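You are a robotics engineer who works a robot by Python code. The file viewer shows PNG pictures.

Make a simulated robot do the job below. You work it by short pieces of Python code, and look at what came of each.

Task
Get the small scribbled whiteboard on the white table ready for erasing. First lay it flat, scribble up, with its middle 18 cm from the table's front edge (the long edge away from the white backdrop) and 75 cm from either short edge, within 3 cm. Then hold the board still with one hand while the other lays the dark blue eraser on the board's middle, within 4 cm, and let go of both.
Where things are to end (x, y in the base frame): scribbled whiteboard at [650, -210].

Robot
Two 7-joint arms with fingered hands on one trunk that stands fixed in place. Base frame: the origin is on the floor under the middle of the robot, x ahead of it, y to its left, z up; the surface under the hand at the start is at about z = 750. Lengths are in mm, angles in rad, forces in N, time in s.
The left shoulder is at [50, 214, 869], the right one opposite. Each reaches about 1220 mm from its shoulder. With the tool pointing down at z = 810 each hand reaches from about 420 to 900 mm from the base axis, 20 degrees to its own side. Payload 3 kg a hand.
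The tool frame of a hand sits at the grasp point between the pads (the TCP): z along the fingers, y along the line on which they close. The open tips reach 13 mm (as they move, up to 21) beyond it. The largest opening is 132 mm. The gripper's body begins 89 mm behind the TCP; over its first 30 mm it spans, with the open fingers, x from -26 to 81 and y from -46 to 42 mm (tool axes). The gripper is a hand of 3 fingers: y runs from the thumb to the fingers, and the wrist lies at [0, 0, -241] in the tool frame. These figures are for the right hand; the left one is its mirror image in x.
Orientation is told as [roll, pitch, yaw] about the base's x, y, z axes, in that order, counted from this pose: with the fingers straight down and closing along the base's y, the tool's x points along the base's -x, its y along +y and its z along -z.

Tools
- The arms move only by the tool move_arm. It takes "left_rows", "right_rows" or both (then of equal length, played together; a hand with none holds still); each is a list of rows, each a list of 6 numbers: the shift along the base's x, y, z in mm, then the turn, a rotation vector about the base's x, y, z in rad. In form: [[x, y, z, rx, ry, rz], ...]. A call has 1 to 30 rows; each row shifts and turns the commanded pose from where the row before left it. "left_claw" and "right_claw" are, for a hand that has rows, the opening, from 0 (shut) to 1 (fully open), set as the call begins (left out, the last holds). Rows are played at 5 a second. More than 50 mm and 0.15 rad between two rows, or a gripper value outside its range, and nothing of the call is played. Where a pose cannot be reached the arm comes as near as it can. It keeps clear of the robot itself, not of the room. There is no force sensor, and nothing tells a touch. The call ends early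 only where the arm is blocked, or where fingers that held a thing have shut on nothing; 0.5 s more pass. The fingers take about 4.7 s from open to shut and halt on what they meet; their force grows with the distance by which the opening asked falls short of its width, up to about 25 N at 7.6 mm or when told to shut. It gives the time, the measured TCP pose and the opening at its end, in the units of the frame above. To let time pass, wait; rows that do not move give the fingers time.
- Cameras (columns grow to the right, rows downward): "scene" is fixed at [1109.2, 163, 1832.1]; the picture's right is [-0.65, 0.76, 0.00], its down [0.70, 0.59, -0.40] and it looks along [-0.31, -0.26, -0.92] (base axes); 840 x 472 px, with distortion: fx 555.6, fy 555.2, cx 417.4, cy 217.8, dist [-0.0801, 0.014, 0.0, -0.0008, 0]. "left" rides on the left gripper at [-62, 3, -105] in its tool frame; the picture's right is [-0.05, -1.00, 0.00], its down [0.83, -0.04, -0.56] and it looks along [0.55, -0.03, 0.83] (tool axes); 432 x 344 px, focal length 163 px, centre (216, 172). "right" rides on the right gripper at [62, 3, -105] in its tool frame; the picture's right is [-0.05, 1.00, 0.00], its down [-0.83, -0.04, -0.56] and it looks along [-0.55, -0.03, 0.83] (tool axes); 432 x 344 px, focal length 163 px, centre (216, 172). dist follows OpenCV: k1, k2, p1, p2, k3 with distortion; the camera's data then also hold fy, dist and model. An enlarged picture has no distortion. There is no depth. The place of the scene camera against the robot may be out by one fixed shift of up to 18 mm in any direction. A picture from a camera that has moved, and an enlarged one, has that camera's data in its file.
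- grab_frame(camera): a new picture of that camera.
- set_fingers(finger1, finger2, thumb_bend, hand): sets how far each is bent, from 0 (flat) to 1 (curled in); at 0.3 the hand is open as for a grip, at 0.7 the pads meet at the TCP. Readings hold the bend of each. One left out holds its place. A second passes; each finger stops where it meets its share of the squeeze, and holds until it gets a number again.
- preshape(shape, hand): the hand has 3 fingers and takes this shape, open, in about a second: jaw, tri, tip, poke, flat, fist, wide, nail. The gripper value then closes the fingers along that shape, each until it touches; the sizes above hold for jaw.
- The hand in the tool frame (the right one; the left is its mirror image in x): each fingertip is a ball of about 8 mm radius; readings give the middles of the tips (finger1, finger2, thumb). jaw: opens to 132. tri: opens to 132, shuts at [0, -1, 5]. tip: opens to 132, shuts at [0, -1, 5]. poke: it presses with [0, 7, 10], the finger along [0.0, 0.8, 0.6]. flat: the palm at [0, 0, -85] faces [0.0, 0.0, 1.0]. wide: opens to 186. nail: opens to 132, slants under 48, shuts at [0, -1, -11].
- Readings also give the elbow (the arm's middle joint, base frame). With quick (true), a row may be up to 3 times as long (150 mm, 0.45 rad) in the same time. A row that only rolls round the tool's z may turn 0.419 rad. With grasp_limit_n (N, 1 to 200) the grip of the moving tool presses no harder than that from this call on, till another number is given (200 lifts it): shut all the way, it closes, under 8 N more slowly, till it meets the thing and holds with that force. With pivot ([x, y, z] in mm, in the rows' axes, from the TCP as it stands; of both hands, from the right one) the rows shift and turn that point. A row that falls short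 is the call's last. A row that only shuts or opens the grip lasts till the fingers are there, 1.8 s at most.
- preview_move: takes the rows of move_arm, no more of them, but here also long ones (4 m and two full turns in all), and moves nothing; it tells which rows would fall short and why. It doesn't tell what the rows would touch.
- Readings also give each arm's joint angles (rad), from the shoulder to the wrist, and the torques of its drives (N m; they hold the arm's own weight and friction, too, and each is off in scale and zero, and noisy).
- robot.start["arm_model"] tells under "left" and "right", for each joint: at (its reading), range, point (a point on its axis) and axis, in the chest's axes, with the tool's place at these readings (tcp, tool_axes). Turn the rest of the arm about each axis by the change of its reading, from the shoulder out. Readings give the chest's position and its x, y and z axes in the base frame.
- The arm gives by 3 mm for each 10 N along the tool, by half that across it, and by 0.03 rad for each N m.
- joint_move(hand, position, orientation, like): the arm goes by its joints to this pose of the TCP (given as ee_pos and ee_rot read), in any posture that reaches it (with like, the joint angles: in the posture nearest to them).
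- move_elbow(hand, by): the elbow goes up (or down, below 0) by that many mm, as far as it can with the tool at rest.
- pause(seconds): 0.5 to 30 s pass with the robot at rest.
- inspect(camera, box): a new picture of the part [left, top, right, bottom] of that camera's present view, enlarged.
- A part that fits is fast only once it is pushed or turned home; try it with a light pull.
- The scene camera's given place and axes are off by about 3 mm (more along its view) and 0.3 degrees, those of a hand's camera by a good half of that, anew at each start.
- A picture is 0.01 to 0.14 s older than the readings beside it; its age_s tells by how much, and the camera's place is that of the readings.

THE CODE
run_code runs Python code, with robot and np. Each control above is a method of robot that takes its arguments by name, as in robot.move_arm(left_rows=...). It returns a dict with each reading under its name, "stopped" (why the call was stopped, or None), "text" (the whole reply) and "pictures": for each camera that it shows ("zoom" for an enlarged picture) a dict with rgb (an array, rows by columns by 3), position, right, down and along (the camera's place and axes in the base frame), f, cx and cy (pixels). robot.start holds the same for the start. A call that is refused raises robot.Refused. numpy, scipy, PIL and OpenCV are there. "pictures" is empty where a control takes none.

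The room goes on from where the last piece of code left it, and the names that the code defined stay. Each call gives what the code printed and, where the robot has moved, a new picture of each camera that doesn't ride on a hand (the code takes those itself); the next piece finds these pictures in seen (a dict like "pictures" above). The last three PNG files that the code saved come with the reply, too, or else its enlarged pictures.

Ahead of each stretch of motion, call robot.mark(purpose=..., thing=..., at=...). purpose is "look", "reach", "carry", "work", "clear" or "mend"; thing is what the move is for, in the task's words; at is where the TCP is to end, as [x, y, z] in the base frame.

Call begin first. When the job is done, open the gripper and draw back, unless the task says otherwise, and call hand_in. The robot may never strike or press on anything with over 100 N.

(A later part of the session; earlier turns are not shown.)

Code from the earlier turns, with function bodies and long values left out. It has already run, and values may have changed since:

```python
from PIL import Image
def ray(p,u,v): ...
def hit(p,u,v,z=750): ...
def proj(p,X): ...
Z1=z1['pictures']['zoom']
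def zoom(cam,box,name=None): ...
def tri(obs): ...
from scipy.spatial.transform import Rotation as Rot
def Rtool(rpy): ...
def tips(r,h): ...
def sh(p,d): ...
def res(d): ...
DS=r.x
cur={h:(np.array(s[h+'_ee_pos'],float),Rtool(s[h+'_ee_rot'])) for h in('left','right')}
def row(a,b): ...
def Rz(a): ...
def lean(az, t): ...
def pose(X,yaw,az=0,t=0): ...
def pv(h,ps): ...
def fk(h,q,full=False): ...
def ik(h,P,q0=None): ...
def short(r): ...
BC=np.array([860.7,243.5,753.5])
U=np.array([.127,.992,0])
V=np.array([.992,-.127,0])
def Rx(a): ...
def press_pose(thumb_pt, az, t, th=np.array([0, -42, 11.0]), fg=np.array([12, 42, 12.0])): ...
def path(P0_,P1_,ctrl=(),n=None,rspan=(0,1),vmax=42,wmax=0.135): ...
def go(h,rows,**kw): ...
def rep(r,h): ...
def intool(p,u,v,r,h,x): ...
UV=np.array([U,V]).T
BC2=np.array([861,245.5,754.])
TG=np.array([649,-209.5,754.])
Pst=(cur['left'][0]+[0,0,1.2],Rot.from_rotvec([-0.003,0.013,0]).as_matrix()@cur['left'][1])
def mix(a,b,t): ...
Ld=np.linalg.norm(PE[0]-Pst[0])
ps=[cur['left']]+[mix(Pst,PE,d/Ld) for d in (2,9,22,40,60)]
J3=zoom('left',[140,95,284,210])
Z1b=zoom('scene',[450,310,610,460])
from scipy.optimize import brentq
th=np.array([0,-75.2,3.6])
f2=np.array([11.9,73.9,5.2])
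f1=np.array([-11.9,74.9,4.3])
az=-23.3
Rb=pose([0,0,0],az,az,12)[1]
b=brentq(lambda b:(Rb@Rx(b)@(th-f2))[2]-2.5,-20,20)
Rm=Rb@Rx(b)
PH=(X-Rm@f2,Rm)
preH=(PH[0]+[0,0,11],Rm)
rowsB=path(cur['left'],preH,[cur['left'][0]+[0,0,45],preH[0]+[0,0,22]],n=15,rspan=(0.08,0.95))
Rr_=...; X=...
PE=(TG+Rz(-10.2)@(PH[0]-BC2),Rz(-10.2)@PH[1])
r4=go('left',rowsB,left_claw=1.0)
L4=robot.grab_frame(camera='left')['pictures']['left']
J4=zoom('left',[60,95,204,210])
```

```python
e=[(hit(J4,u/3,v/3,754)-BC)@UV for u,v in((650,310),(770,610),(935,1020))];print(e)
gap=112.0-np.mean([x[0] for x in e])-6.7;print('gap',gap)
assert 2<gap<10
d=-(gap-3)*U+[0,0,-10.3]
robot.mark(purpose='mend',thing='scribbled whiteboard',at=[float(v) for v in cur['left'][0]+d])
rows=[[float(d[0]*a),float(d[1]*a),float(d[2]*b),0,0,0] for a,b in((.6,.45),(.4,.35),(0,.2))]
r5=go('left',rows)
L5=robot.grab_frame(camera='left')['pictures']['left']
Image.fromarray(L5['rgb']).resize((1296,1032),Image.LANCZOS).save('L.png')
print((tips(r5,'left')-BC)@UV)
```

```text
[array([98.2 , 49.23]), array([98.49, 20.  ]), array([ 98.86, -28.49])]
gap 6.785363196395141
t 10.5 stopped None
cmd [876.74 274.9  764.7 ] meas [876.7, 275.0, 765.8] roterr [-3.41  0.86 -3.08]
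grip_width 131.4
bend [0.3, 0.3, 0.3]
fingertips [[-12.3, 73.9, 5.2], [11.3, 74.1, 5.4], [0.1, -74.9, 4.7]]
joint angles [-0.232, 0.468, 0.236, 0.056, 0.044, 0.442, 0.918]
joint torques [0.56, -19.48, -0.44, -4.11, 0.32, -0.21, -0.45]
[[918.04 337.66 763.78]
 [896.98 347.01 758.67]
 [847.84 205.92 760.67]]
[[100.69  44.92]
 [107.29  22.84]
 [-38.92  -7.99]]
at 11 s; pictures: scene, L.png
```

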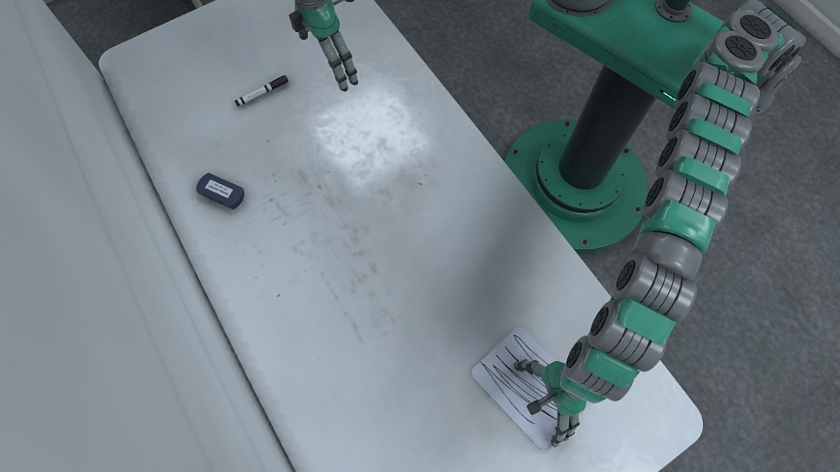

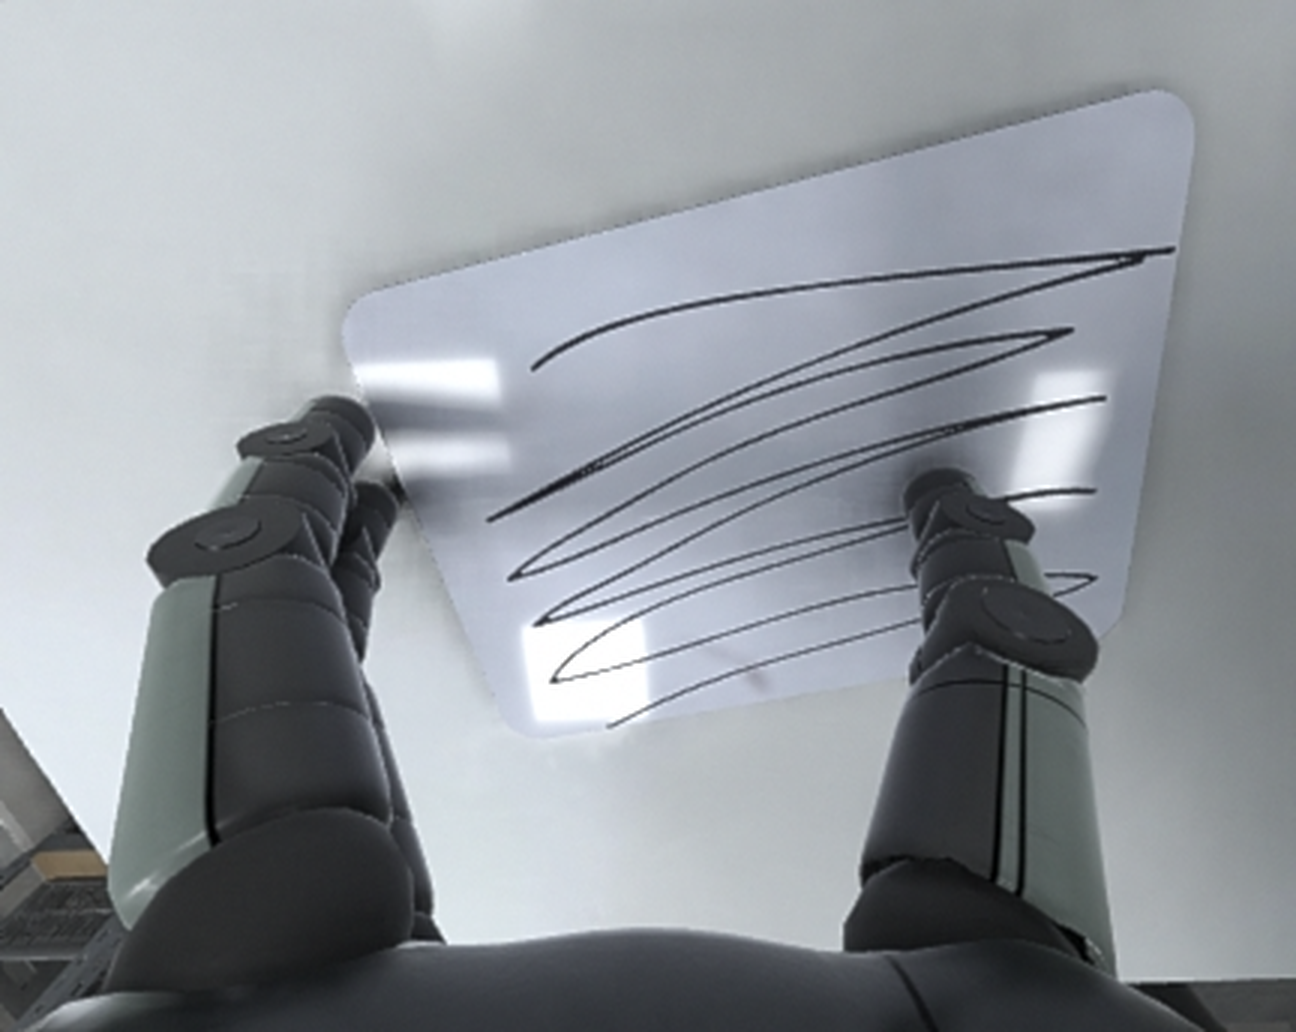

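```python
BC2=np.array([860.8,244.5,753.]);TG=np.array([649,-209.5,753.])
ax=Rz(-23.3)@[1,0,0]
Pst=(cur['left'][0]+[0,0,-1.1],Rot.from_rotvec(0.010*ax).as_matrix()@cur['left'][1])
PE=(TG+Rz(-10.2)@(Pst[0]-BC2),Rz(-10.2)@Pst[1])
robot.mark(purpose='carry',thing='scribbled whiteboard',at=[float(v) for v in PE[0]])
Ld=np.linalg.norm(PE[0]-Pst[0]);print(PE[0],Ld)
ps=[cur['left']]+[mix(Pst,PE,d/Ld) for d in (2,9,22,40,60)]
r6=go('left',[row(a,b) for a,b in zip(ps,ps[1:])])
L6=robot.grab_frame(camera='left')['pictures']['left']
Image.fromarray(L6['rgb']).resize((1296,1032),Image.LANCZOS).save('L.png')
```

```text
[ 670.07 -182.4   763.6 ] 501.8339173407382
t 12.0 stopped None
cmd [852.03 220.23 763.6 ] meas [851.5, 219.3, 766.2] roterr [-5.79  0.92  0.87]
grip_width 131.5
bend [0.3, 0.29, 0.3]
fingertips [[-12.3, 73.9, 5.2], [13.2, 74.9, 6.0], [0.3, -76.3, 3.9]]
joint angles [-0.288, 0.414, 0.236, 0.143, -0.045, 0.372, 0.986]
joint torques [-0.28, -11.18, -1.69, 3.3, 0.41, 1.29, -0.42]
[[893.92 281.25 764.78]
 [871.81 292.45 758.67]
 [820.55 149.63 761.21]]
at 12 s; pictures: scene, L.png
```

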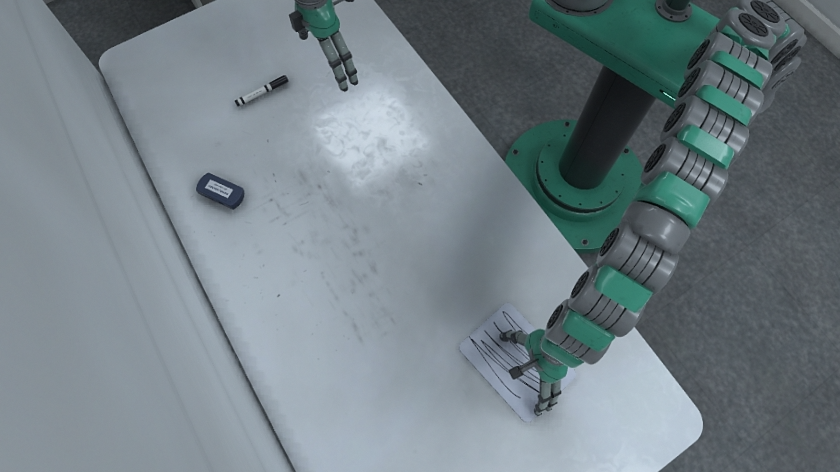

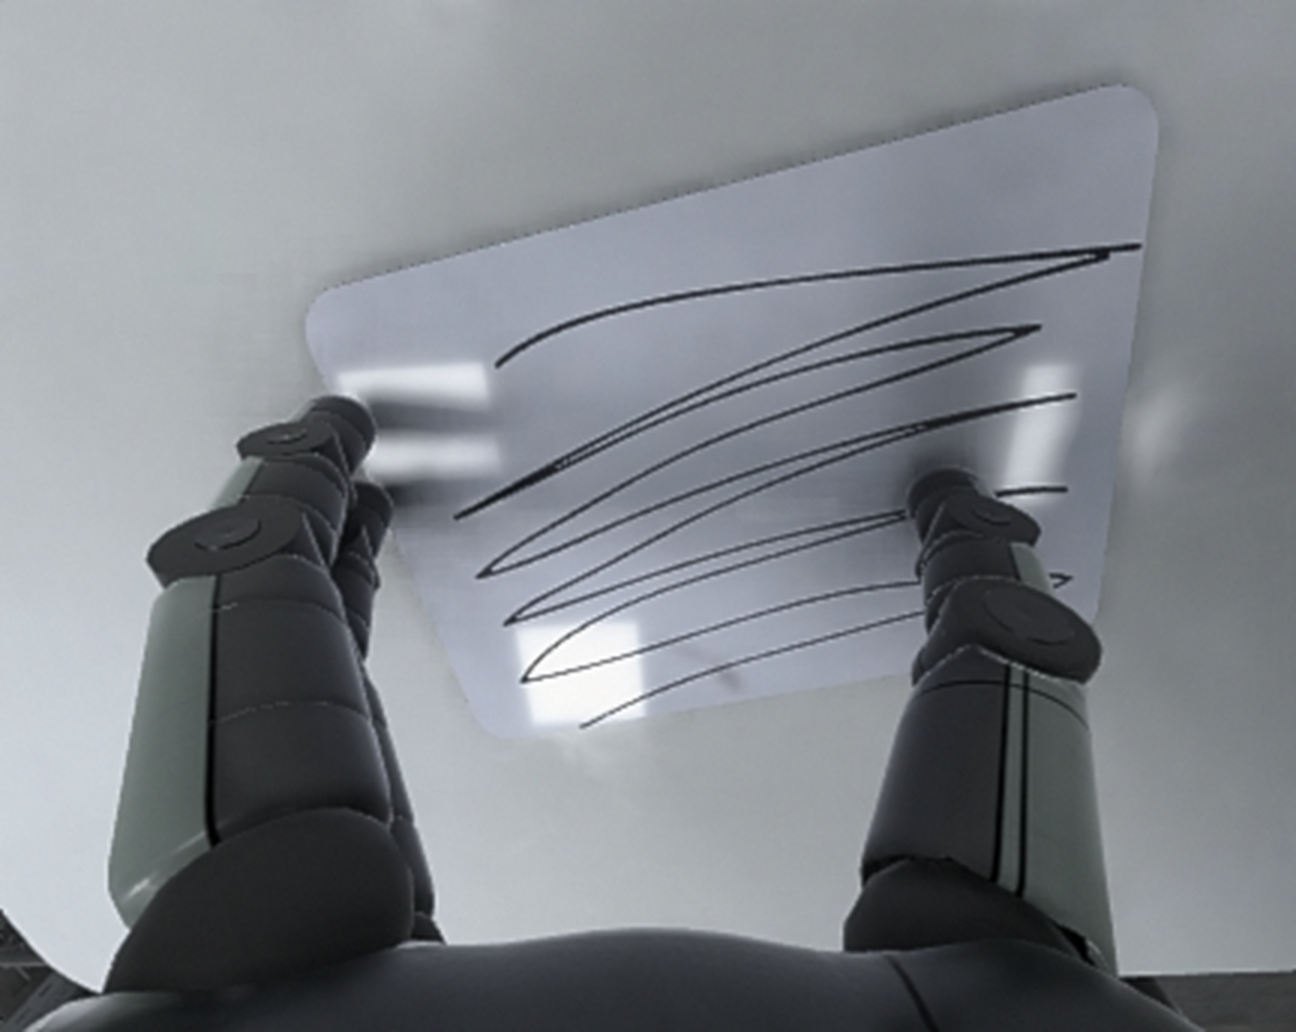

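```python
J6=zoom('left',[88,135,160,192]);Image.fromarray(J6['rgb']).resize((1296,1032),Image.LANCZOS).save('a.png')
K6=zoom('scene',[480,360,620,439]);Image.fromarray(K6['rgb']).resize((1680,950),Image.LANCZOS).save('b.png')
for t in tips(r6,'left'): print(proj(J6,t)*3,proj(sh(K6,DS),t)*2)
for Lx,pts in((L4,[(511,505),(1152,251),(555,362),(568,659)]),(L5,[(489,520),(1173,249),(533,369),(553,681)]),(L6,[(456,517),(1140,246),(498,365),(524,680)])):
    print([hit(Lx,u/3,v/3,752.7)[:2] for u,v in pts])
e=[hit(L6,u/3,v/3,752.7) for u,v in((312,352),(400,530),(478,715))];print(e,[(x-tips(r6,'left')[1])@Rz(-1.2)@U for x in e])
```

```text
[427.45 100.51] [684.61 613.48]
[586.97 632.59] [811.7  553.72]
[4070.66  559.51] [ 297.47 -256.  ]
[array([880.71, 321.08]), array([886.34, 142.04]), array([913.5 , 291.93]), array([823.37, 327.71])]
[array([879.08, 322.55]), array([885.08, 140.88]), array([912.38, 293.05]), array([820.51, 329.06])]
[array([859.64, 273.35]), array([861.15,  93.76]), array([891.68, 243.19]), array([801.98, 281.13])]
[array([911.27, 284.67, 752.7 ]), array([861.95, 290.13, 752.7 ]), array([794.6 , 301.95, 752.7 ])] [np.float64(-1.8668165945553665), np.float64(-3.752705150378622), np.float64(-2.008048369517125)]
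at 12 s; pictures: a.png, b.png
```

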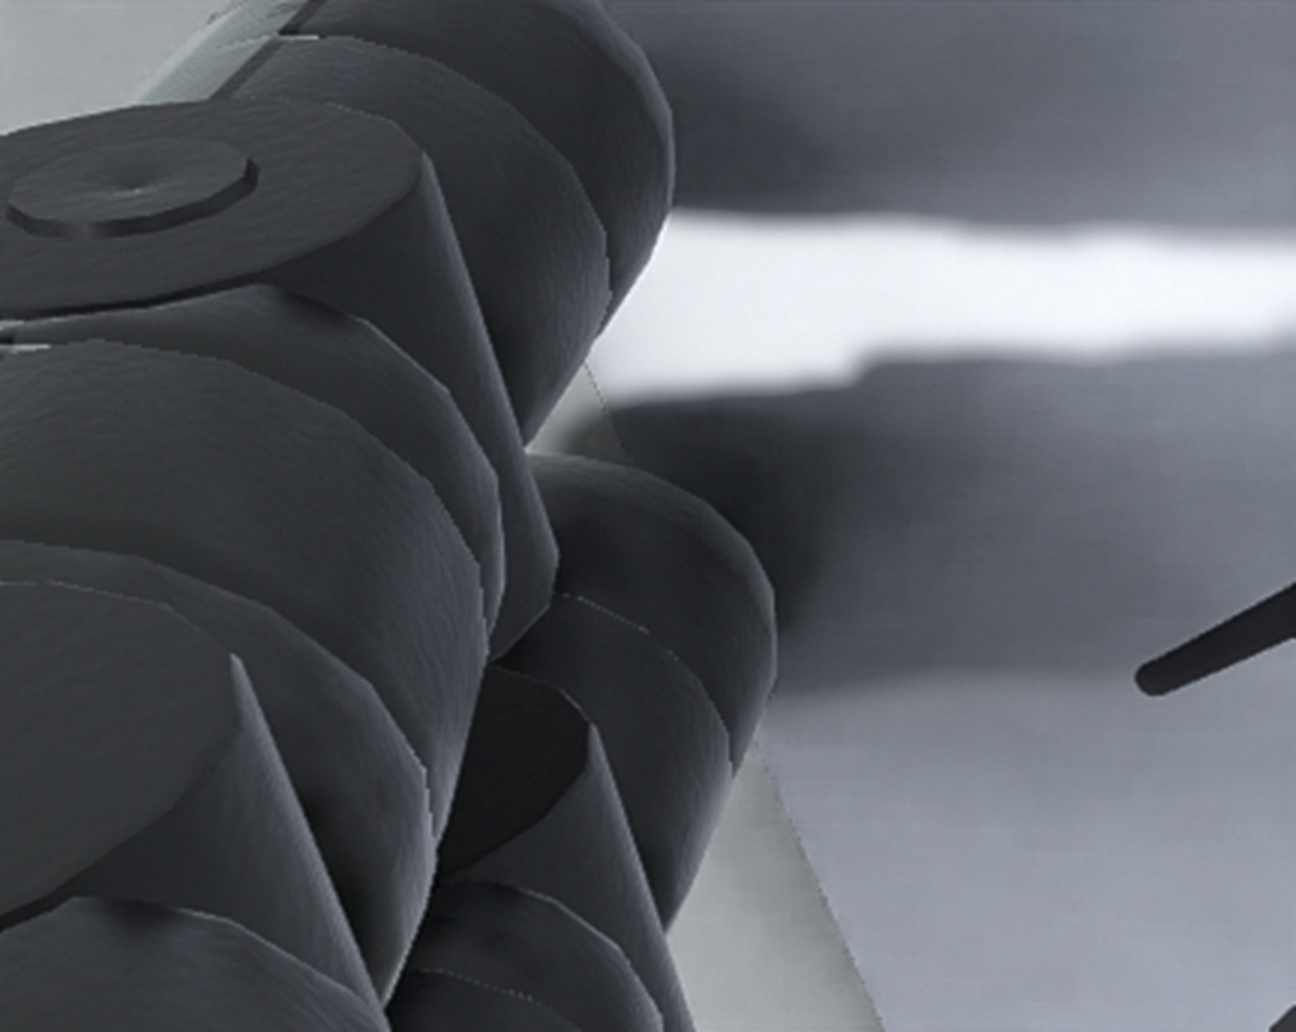

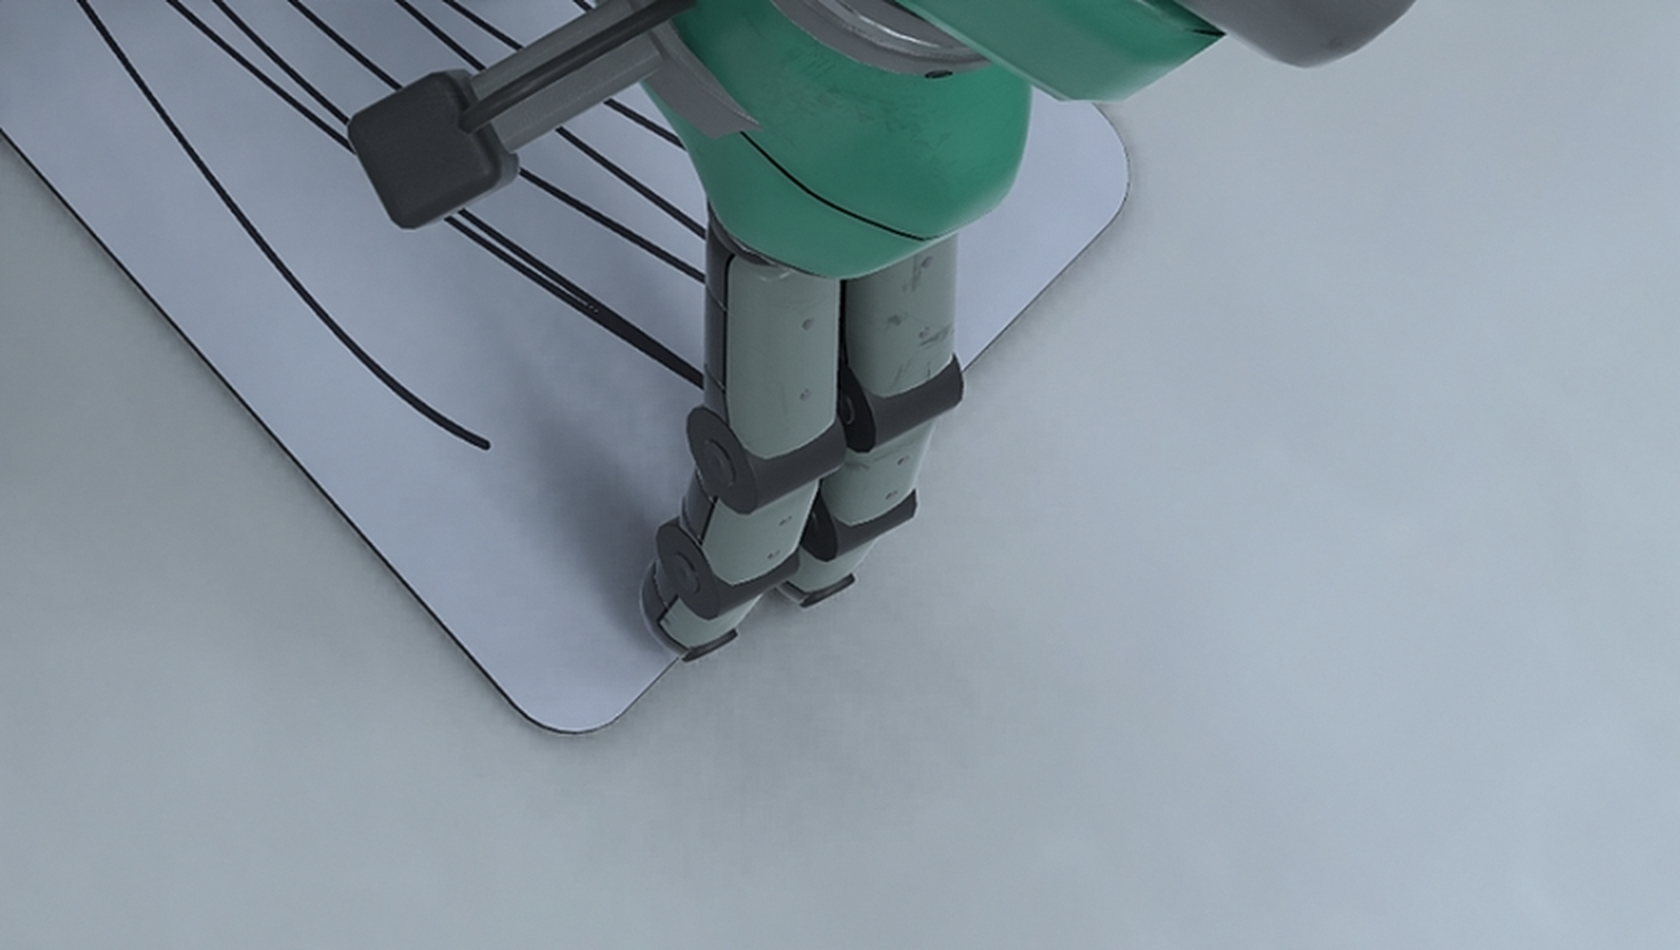

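```python
ax=Rz(-24.5)@[1,0,0]
# board centre now, from the scribble marks (r4/r5 -> r6)
a=(np.array([[880.71,321.08],[886.34,142.04],[913.5,291.93],[823.37,327.71]])+np.array([[879.08,322.55],[885.08,140.88],[912.38,293.05],[820.51,329.06]]))/2
REF=a.copy()
def board_from(bb,idx=(0,1,2,3)):
    a=REF[list(idx)];bb=np.array(bb);za=(a-a.mean(0))@[1,1j];zb=(bb-bb.mean(0))@[1,1j];ang=np.degrees(np.angle((zb*za.conj()).sum()))
    return np.r_[bb.mean(0)+Rz(ang)[:2,:2]@(BC2[:2]-a.mean(0)),753.],ang
Bn,ang=board_from([[859.64,273.35],[861.15,93.76],[891.68,243.19],[801.98,281.13]]);print(Bn,ang)
Pst=(cur['left'][0]+[0,0,-0.4],Rot.from_rotvec(-0.011*ax).as_matrix()@cur['left'][1])
PE=(TG+Rz(-10.2-ang)@(Pst[0]-Bn),Rz(-10.2-ang)@Pst[1])
robot.mark(purpose='carry',thing='scribbled whiteboard',at=[float(v) for v in PE[0]])
Ld=np.linalg.norm(PE[0]-Pst[0]);print(PE[0],Ld)
ps=[cur['left']]+[mix(Pst,PE,d/Ld) for d in np.cumsum([2,8,16,22,25,25,25,25,25,25,25,22,15])]
r7=go('left',[row(a,b) for a,b in zip(ps,ps[1:])])
L7=robot.grab_frame(camera='left')['pictures']['left']
Image.fromarray(L7['rgb']).resize((1296,1032),Image.LANCZOS).save('L.png')
```

```text
[838.67 196.66 753.  ] -1.3419336245193478
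[ 665.82 -188.27  763.2 ] 448.9367805211062
t 15.1 stopped None
cmd [744.19 -16.35 763.2 ] meas [743.7, -16.3, 767.6] roterr [ 3.38 -4.87  1.42]
grip_width 131.4
bend [0.3, 0.3, 0.31]
fingertips [[-12.3, 73.9, 5.2], [12.1, 74.8, 5.2], [0.3, -75.1, 4.0]]
joint angles [-0.414, 0.33, 0.094, 0.293, -0.087, 0.253, 1.36]
joint torques [-1.12, -13.87, -1.12, -1.91, 0.55, 0.67, -0.3]
[[791.46  41.63 766.19]
 [771.17  54.21 761.07]
 [707.3  -81.91 762.53]]
at 15 s; pictures: scene, L.png
```

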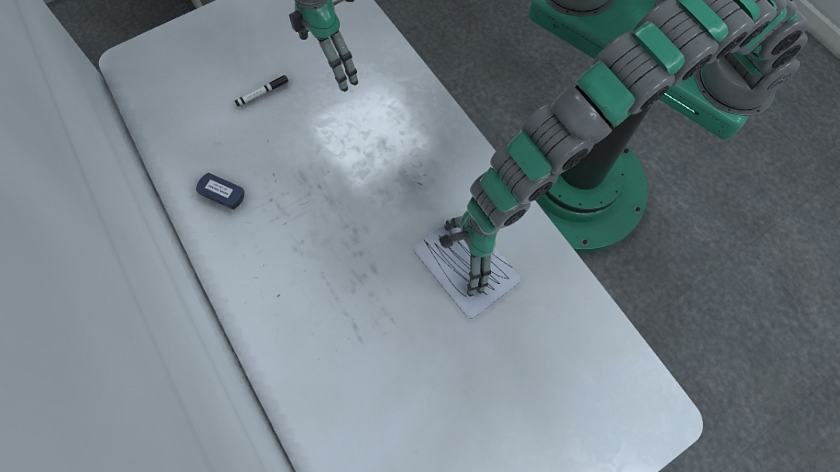

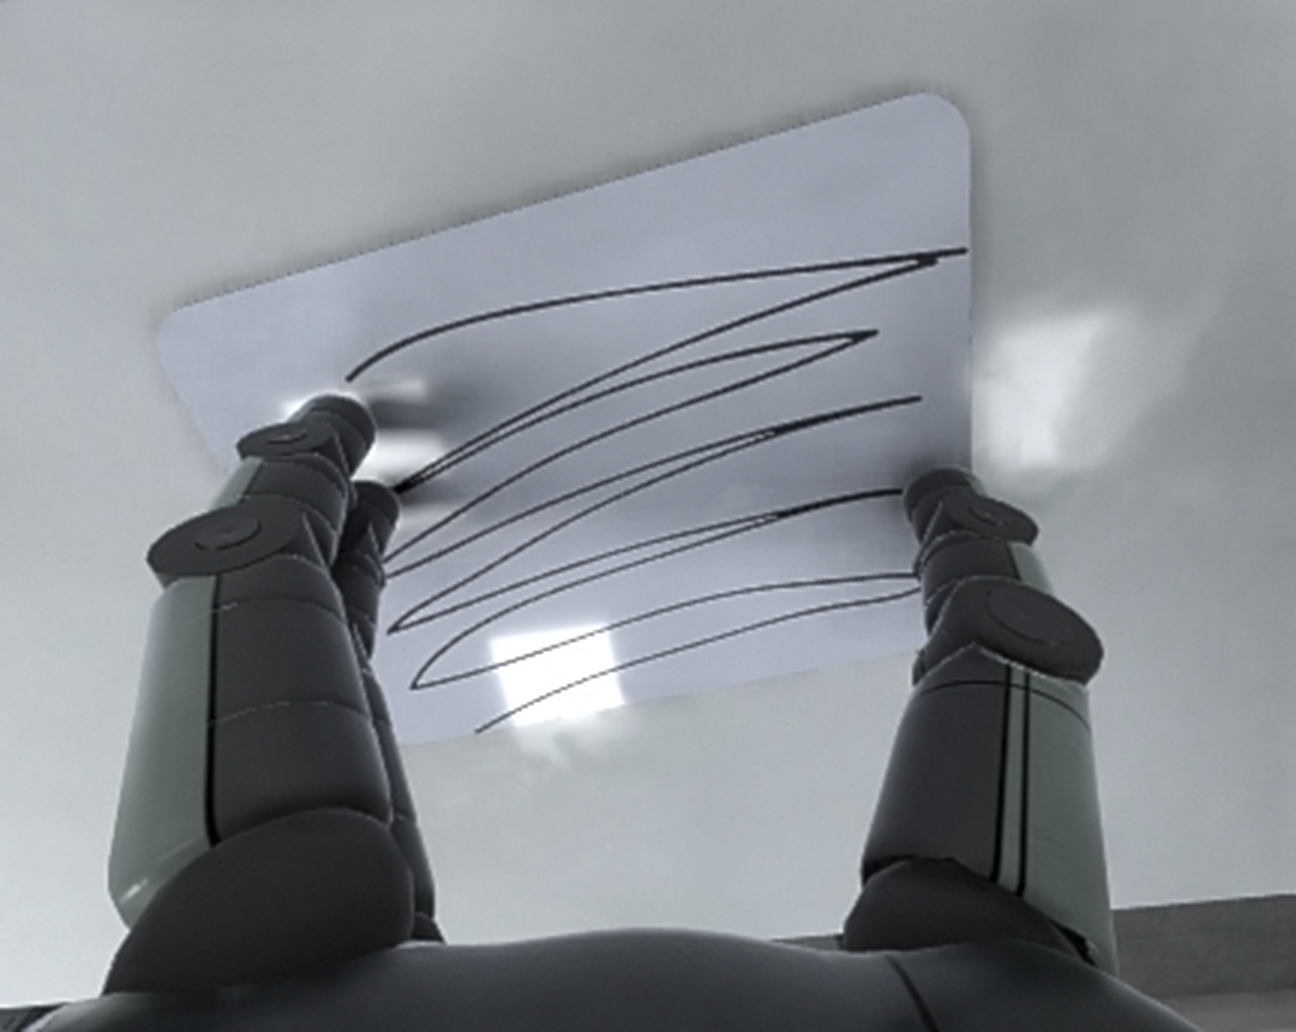

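```python
Bn,ang=board_from([hit(L7,u/3,v/3,753)[:2] for u,v in((966,250),(348,379),(413,686))],(1,2,3));print(Bn,ang)
ax=Rz(-30)@[1,0,0]
Pst=(cur['left'][0]+[0,0,-3.3],Rot.from_rotvec(0.003*ax).as_matrix()@cur['left'][1])
PE=(TG+Rz(-10.2-ang)@(Pst[0]-Bn),Rz(-10.2-ang)@Pst[1])
robot.mark(purpose='carry',thing='scribbled whiteboard',at=[float(v) for v in PE[0]])
Ld=np.linalg.norm(PE[0]-Pst[0]);print(PE[0],Ld,short(pv('left',[Pst,PE])))
ps=[cur['left']]+[mix(Pst,PE,d/Ld) for d in np.cumsum([0,4,8,10,8])]
r8=go('left',[row(a,b) for a,b in zip(ps,ps[1:])])
L8=robot.grab_frame(camera='left')['pictures']['left']
Image.fromarray(L8['rgb']).resize((1296,1032),Image.LANCZOS).save('L.png')
```

```text
[746.12  -1.81 753.  ] -5.3571217901569135
[ 645.85 -223.83  759.9 ] 229.59992468948363 every row is in reach
t 16.6 stopped None
cmd [731.34 -43.46 759.9 ] meas [730.3, -41.4, 765.1] roterr [ 1.43 -6.09  2.88]
grip_width 131.9
bend [0.3, 0.29, 0.28]
fingertips [[-12.3, 73.9, 5.2], [12.2, 75.2, 3.7], [0.3, -75.1, 4.0]]
joint angles [-0.431, 0.326, 0.072, 0.304, -0.073, 0.246, 1.398]
joint torques [-2.0, 7.61, -0.47, 15.93, 0.76, 4.55, -0.36]
[[ 778.62   16.07  763.86]
 [ 758.29   29.38  760.14]
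 [ 693.28 -106.66  759.88]]
at 17 s; pictures: scene, L.png
```

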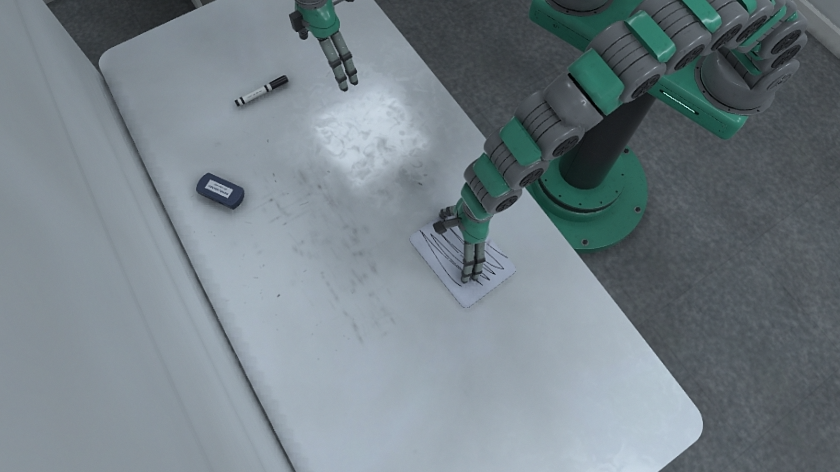

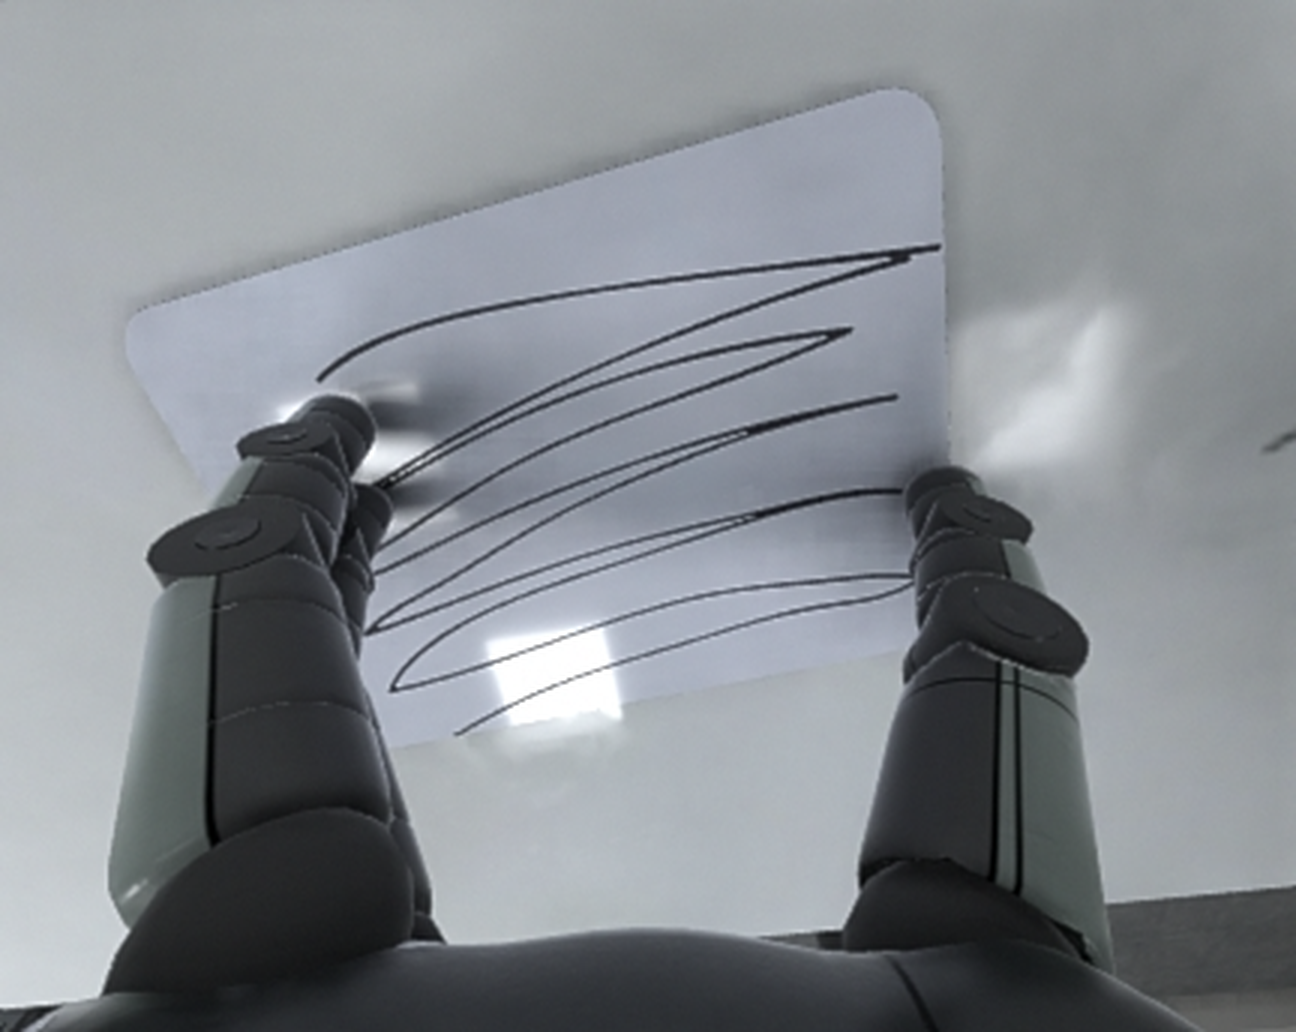

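```python
Bn,ang=board_from([hit(L8,u/3,v/3,752.7)[:2] for u,v in((940,246),(318,380),(392,689))],(1,2,3));print(Bn,ang)
Un,Vn=Rz(ang)@U,Rz(ang)@V
tuv=(tips(r8,'left')-Bn)@np.array([Un,Vn]).T;print(tuv)
ax=Rz(-30.5)@[1,0,0]
d=(108-tuv[1,0]+2.5)*Un+(22-tuv[1,1])*Vn
PH2=(cur['left'][0]+d+[0,0,-0.6],Rot.from_rotvec(-0.014*ax).as_matrix()@cur['left'][1])
robot.mark(purpose='mend',thing='scribbled whiteboard',at=[float(v) for v in PH2[0]])
ps=[cur['left']]
for t,z in((0,9),(.08,16),(.35,19),(.7,19),(.94,16),(1,10),(1,4),(1,0)):
    m=mix(cur['left'],PH2,t);ps.append((m[0]+[0,0,z],m[1]))
r9=go('left',[row(a,b) for a,b in zip(ps,ps[1:])])
L9=robot.grab_frame(camera='left')['pictures']['left']
Image.fromarray(L9['rgb']).resize((1296,1032),Image.LANCZOS).save('L.png')
print((tips(r9,'left')-Bn)@np.array([Un,Vn]).T)
```

```text
[734.45 -22.28 753.  ] -5.631492968200678
[[ 47.27  34.48]
 [ 55.69  11.68]
 [-91.46 -21.24]]
t 18.7 stopped None
cmd [753.66   7.66 759.3 ] meas [753.8, 7.9, 764.1] roterr [1.96 3.94 2.92]
grip_width 132.0
bend [0.3, 0.29, 0.3]
fingertips [[-12.3, 73.9, 5.2], [11.5, 75.0, 5.4], [-0.3, -75.7, 3.4]]
joint angles [-0.396, 0.335, 0.117, 0.284, -0.077, 0.264, 1.283]
joint torques [-0.29, -2.55, 0.01, 6.42, 0.19, 1.37, -0.42]
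[[802.08  65.35 761.37]
 [782.48  77.92 756.33]
 [716.81 -58.16 760.98]]
[[100.55  46.32]
 [108.42  24.4 ]
 [-38.92  -9.16]]
at 19 s; pictures: scene, L.png
```

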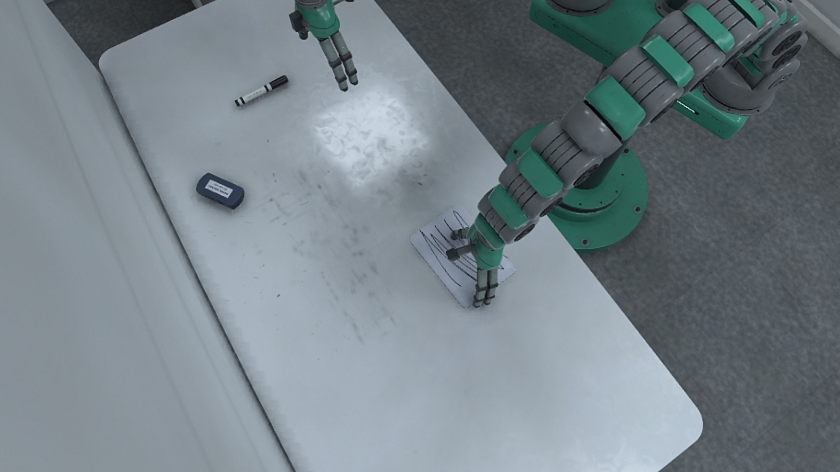

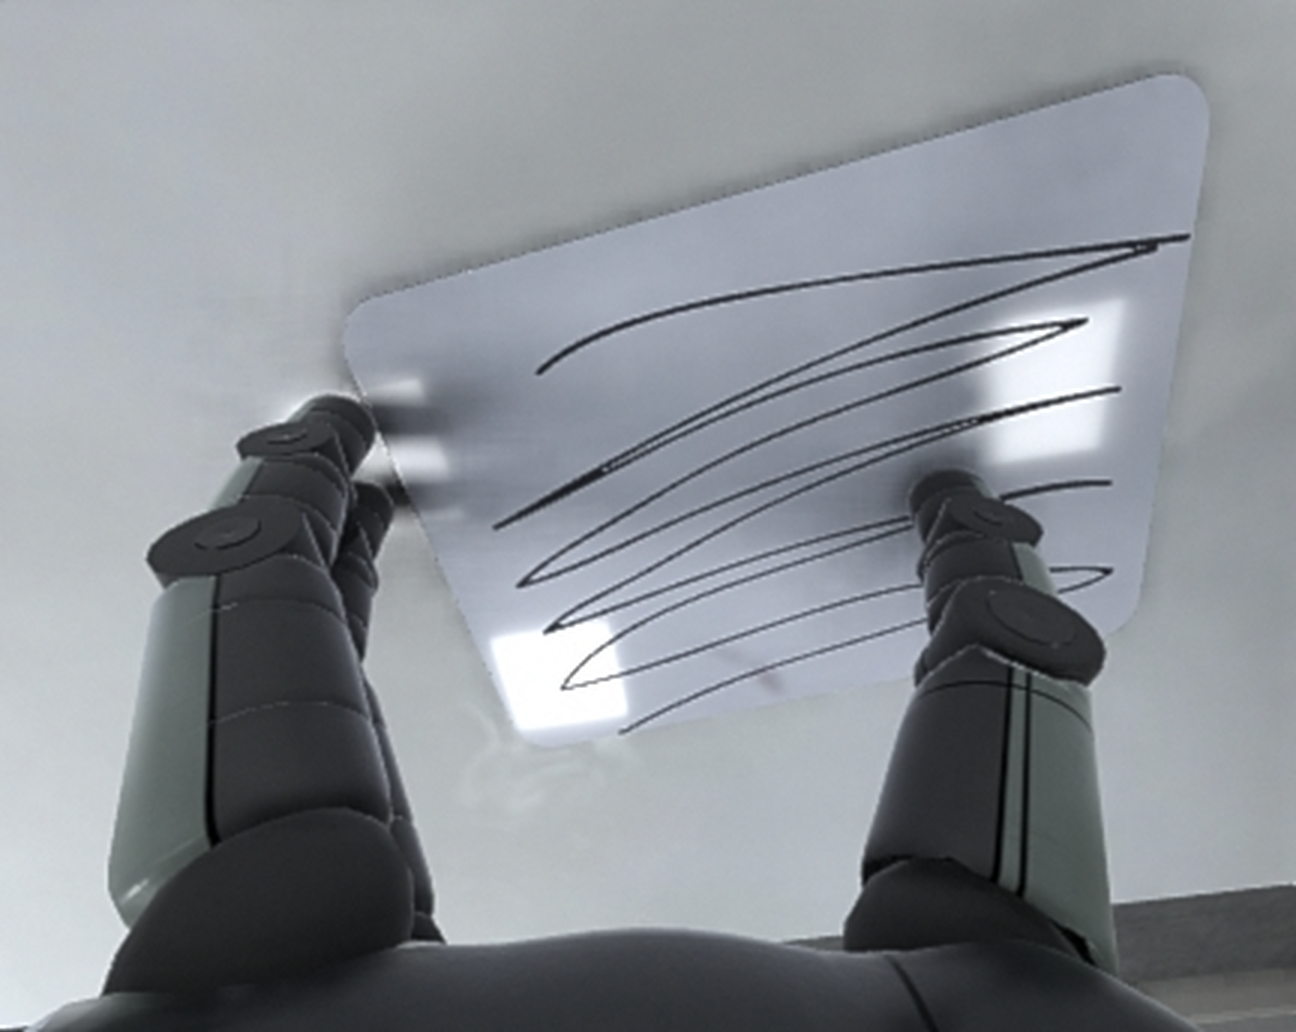

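```python
Bn,ang=board_from([hit(L9,u/3,v/3,752.7)[:2] for u,v in((495,527),(1188,237),(539,373),(563,688))]);print(Bn,ang)
Pst=cur['left'];dirn=(TG-Bn)/np.linalg.norm(TG-Bn)
PE=(TG+9*dirn+Rz(-10.2-ang)@(Pst[0]-Bn),Rz(-10.2-ang)@Pst[1])
robot.mark(purpose='carry',thing='scribbled whiteboard',at=[float(v) for v in PE[0]])
r10=go('left',path(Pst,PE,vmax=21))
L10=robot.grab_frame(camera='left')['pictures']['left']
Image.fromarray(L10['rgb']).resize((1296,1032),Image.LANCZOS).save('L.png')
K10=zoom('scene',[340,110,520,250],'a.png')
```

```text
[732.73 -23.93 753.  ] -5.6439412191964
t 21.9 stopped None
cmd [ 668.67 -187.88  759.3 ] meas [669.4, -187.5, 763.6] roterr [-2.05 -4.18 -0.35]
grip_width 131.0
bend [0.3, 0.3, 0.3]
fingertips [[-12.3, 73.9, 5.2], [11.9, 74.9, 5.0], [-0.2, -75.5, 4.6]]
joint angles [-0.548, 0.335, -0.019, 0.29, 0.038, 0.255, 1.522]
joint torques [-1.53, -2.77, 0.01, 2.74, 0.58, 0.91, -0.43]
[[ 722.29 -134.25  761.06]
 [ 703.39 -119.93  756.11]
 [ 627.34 -250.22  759.22]]
at 22 s; pictures: scene, L.png, a.png
```

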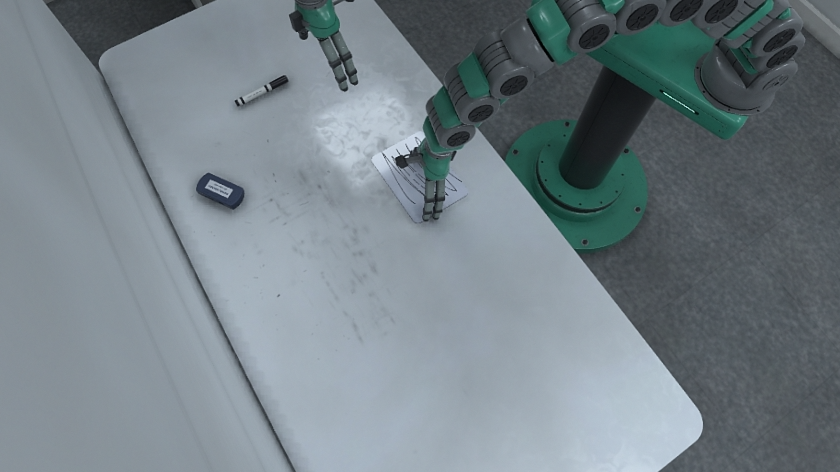

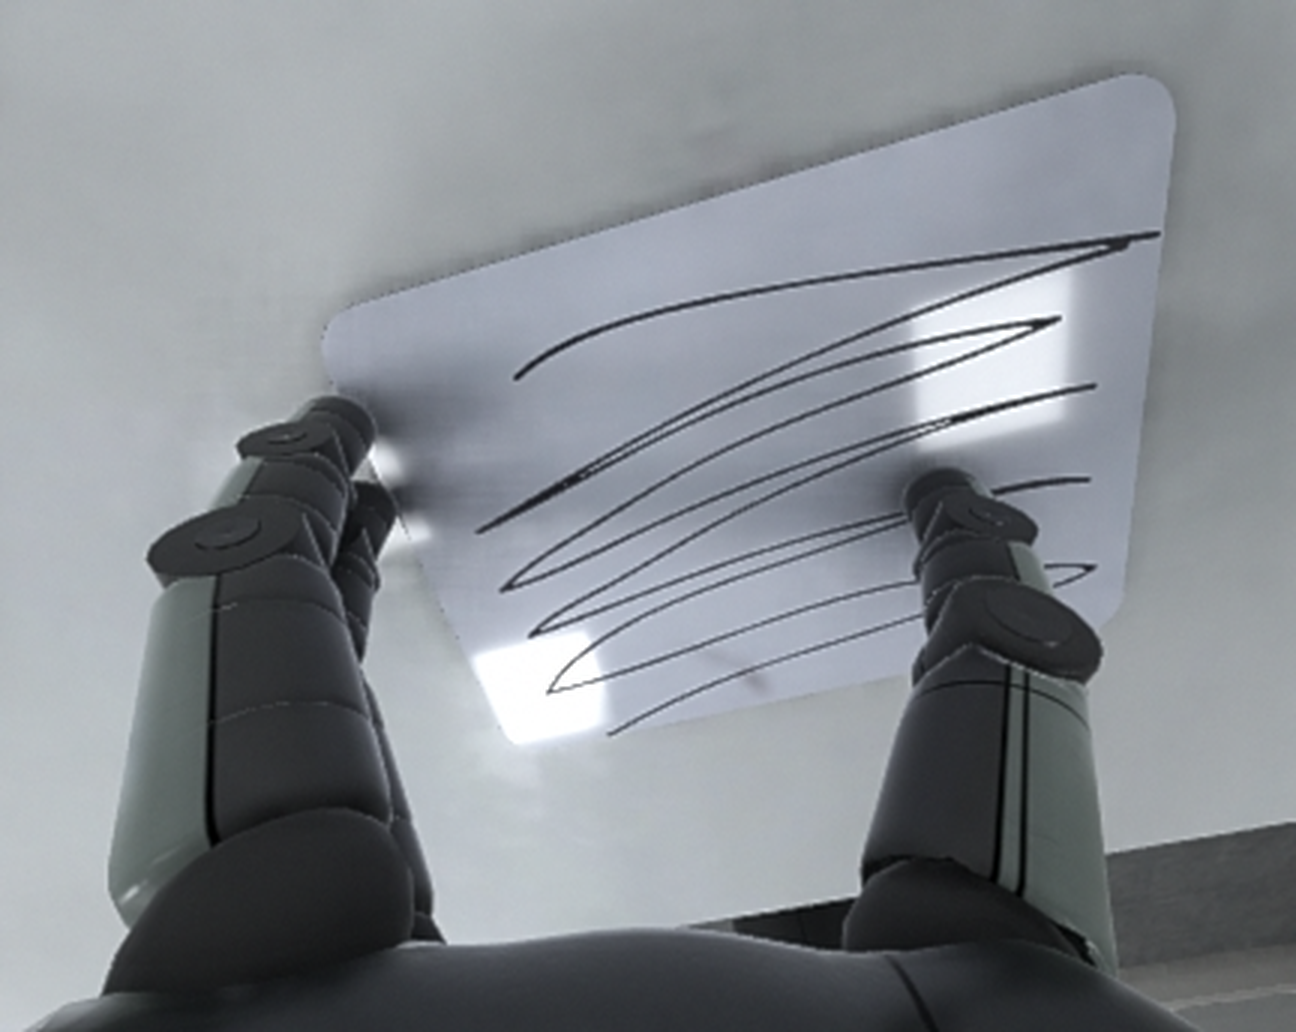

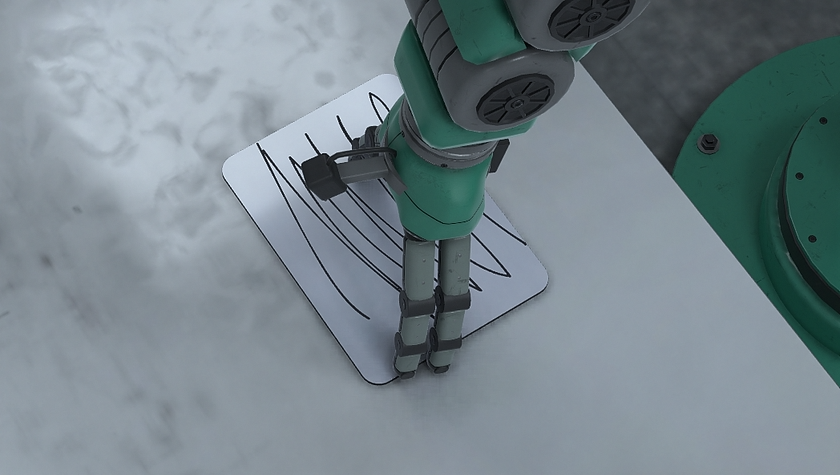

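```python
Bn,ang=board_from([hit(L10,u/3,v/3,752.5)[:2] for u,v in((478,531),(1158,234),(516,378),(549,692))]);print('hand cam',Bn,ang)
cs=np.array([hit(sh(K10,DS),u,v,752.7) for u,v in((218,163),(392,69),(554,283),(369,389))]);print(cs,cs.mean(0))
BF=(Bn+cs.mean(0))/2;BF[2]=752.5;Uf,Vf=Rz(ang)@U,Rz(ang)@V
print('to front edge',(BF[:2]-[495.8,-88.5])@[.954,-.3005],'left',([751.9,546.2]-BF[:2])@[.3005,.954],'right',(BF[:2]-[650,-1000.2])@[.3005,.954])
azh=-97.3+ang;Rb=pose([0,0,0],azh,azh,24)[1]
th=np.array([0,-54.5,3.9]);f2=np.array([12,53,4.9])
b=brentq(lambda b:(Rb@Rx(b)@(th-f2))[2]-1.0,-20,20);Rm=Rb@Rx(b)
X=BF+72*Uf-54*Vf;X[2]=757.3;HP=(X-Rm@th,Rm)
print(b,HP[0],(HP[0]+Rm@f2-BF)@np.array([Uf,Vf]).T)
up=(cur['left'][0]+[0,0,10]+1.0*Uf,cur['left'][1]);dn=(HP[0]+[0,0,14],Rm)
rowsC=[row(cur['left'],up)]+path(up,dn,[up[0]+[0,0,28],dn[0]+[0,0,25]],n=11,rspan=(0.02,1),wmax=0.148)+[[0,0,-7,0,0,0],[0,0,-4.5,0,0,0],[0,0,-2.5,0,0,0]]
X,Rr_=cur['left']
for i,w in enumerate(rowsC):
    X=X+w[:3];Rr_=Rot.from_rotvec(w[3:]).as_matrix()@Rr_;o=max(53.5,75-2.8*i)
    print(X,[float(round((X+Rr_@t)[2],1)) for t in([-12,o,5],[12,o,5],[0,-o,4])])
print(robot.preview_move(left_rows=rowsC)['text'])
```

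```text
hand cam [ 648.67 -211.22  753.  ] -9.60940976342479
[[ 687.42 -325.41  752.7 ]
 [ 555.69 -283.91  752.7 ]
 [ 612.77  -98.46  752.7 ]
 [ 747.5  -141.95  752.7 ]] [ 650.85 -212.43  752.7 ]
to front edge 183.93413746064888 left 753.850564305768 right 752.035985694232
-2.797633844414657 [ 671.7  -140.45  763.29] [84.7  53.42]
[ 668.96 -186.93  769.3 ] [766.8, 761.8, 765.5]
[ 668.98 -186.69  772.7 ] [770.1, 765.0, 769.1]
[ 669.05 -185.46  777.45] [774.7, 769.3, 774.2]
[ 669.22 -182.57  782.66] [779.9, 774.0, 779.7]
[ 669.5  -177.74  787.48] [784.8, 778.4, 784.6]
[ 669.89 -171.21  791.15] [788.9, 781.9, 788.3]
[ 670.33 -163.69  793.17] [791.5, 783.9, 790.1]
[ 670.77 -156.17  793.27] [792.3, 784.2, 789.8]
[ 671.16 -149.64  791.52] [791.4, 782.8, 787.6]
[ 671.44 -144.81  788.3 ] [789.0, 780.0, 783.8]
[ 671.61 -141.92  784.26] [785.8, 776.4, 779.1]
[ 671.68 -140.69  780.28] [782.5, 772.9, 774.6]
[ 671.7  -140.45  777.29] [780.0, 770.2, 771.3]
[ 671.7  -140.45  770.29] [773.0, 763.2, 764.3]
[ 671.7  -140.45  765.79] [768.5, 758.7, 759.8]
[ 671.7  -140.45  763.29] [766.0, 756.2, 757.3]
every row is in reach
left fingertips at the last pose, as now bent (base frame): [[739.0, -173.0, 768.0], [745.0, -152.0, 758.0], [599.0, -121.0, 758.0]]
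at 22 s; pictures: scene
```

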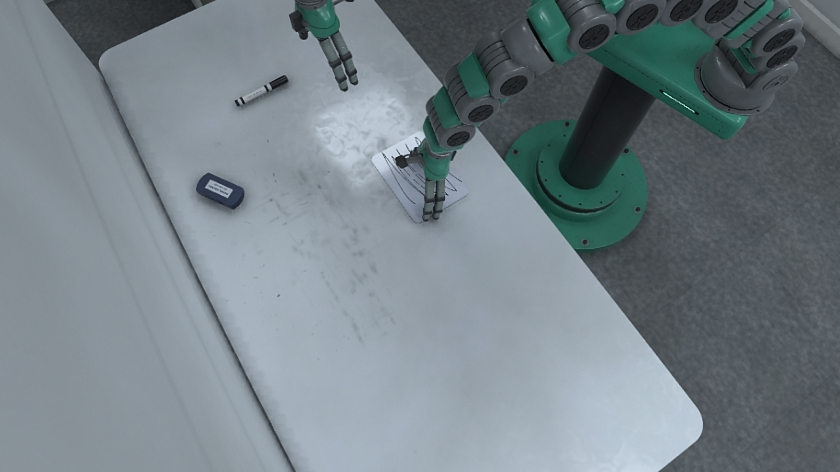

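```python
robot.mark(purpose='reach',thing='scribbled whiteboard',at=[float(v) for v in HP[0]])
r11=go('left',rowsC,left_claw=0.68)
L11=robot.grab_frame(camera='left')['pictures']['left']
Image.fromarray(L11['rgb']).resize((1296,1032),Image.LANCZOS).save('L.png')
K11=zoom('scene',[340,110,520,250],'a.png')
```

```text
t 25.3 stopped None
cmd [ 671.7  -140.45  763.29] meas [671.8, -140.0, 770.1] roterr [-2.34 -0.4  -3.6 ]
grip_width 88.6
bend [0.43, 0.43, 0.44]
fingertips [[-11.7, 51.9, 5.5], [11.9, 52.2, 5.2], [-0.2, -53.9, 4.3]]
joint angles [-0.782, 0.351, 0.358, 0.229, 0.103, 0.36, -0.197]
joint torques [1.3, 7.39, -0.62, 8.82, -0.98, -0.46, -0.35]
[[ 718.1  -166.7   772.24]
 [ 724.76 -146.07  762.88]
 [ 619.67 -127.1   763.8 ]]
at 25 s; pictures: scene, L.png, a.png
```

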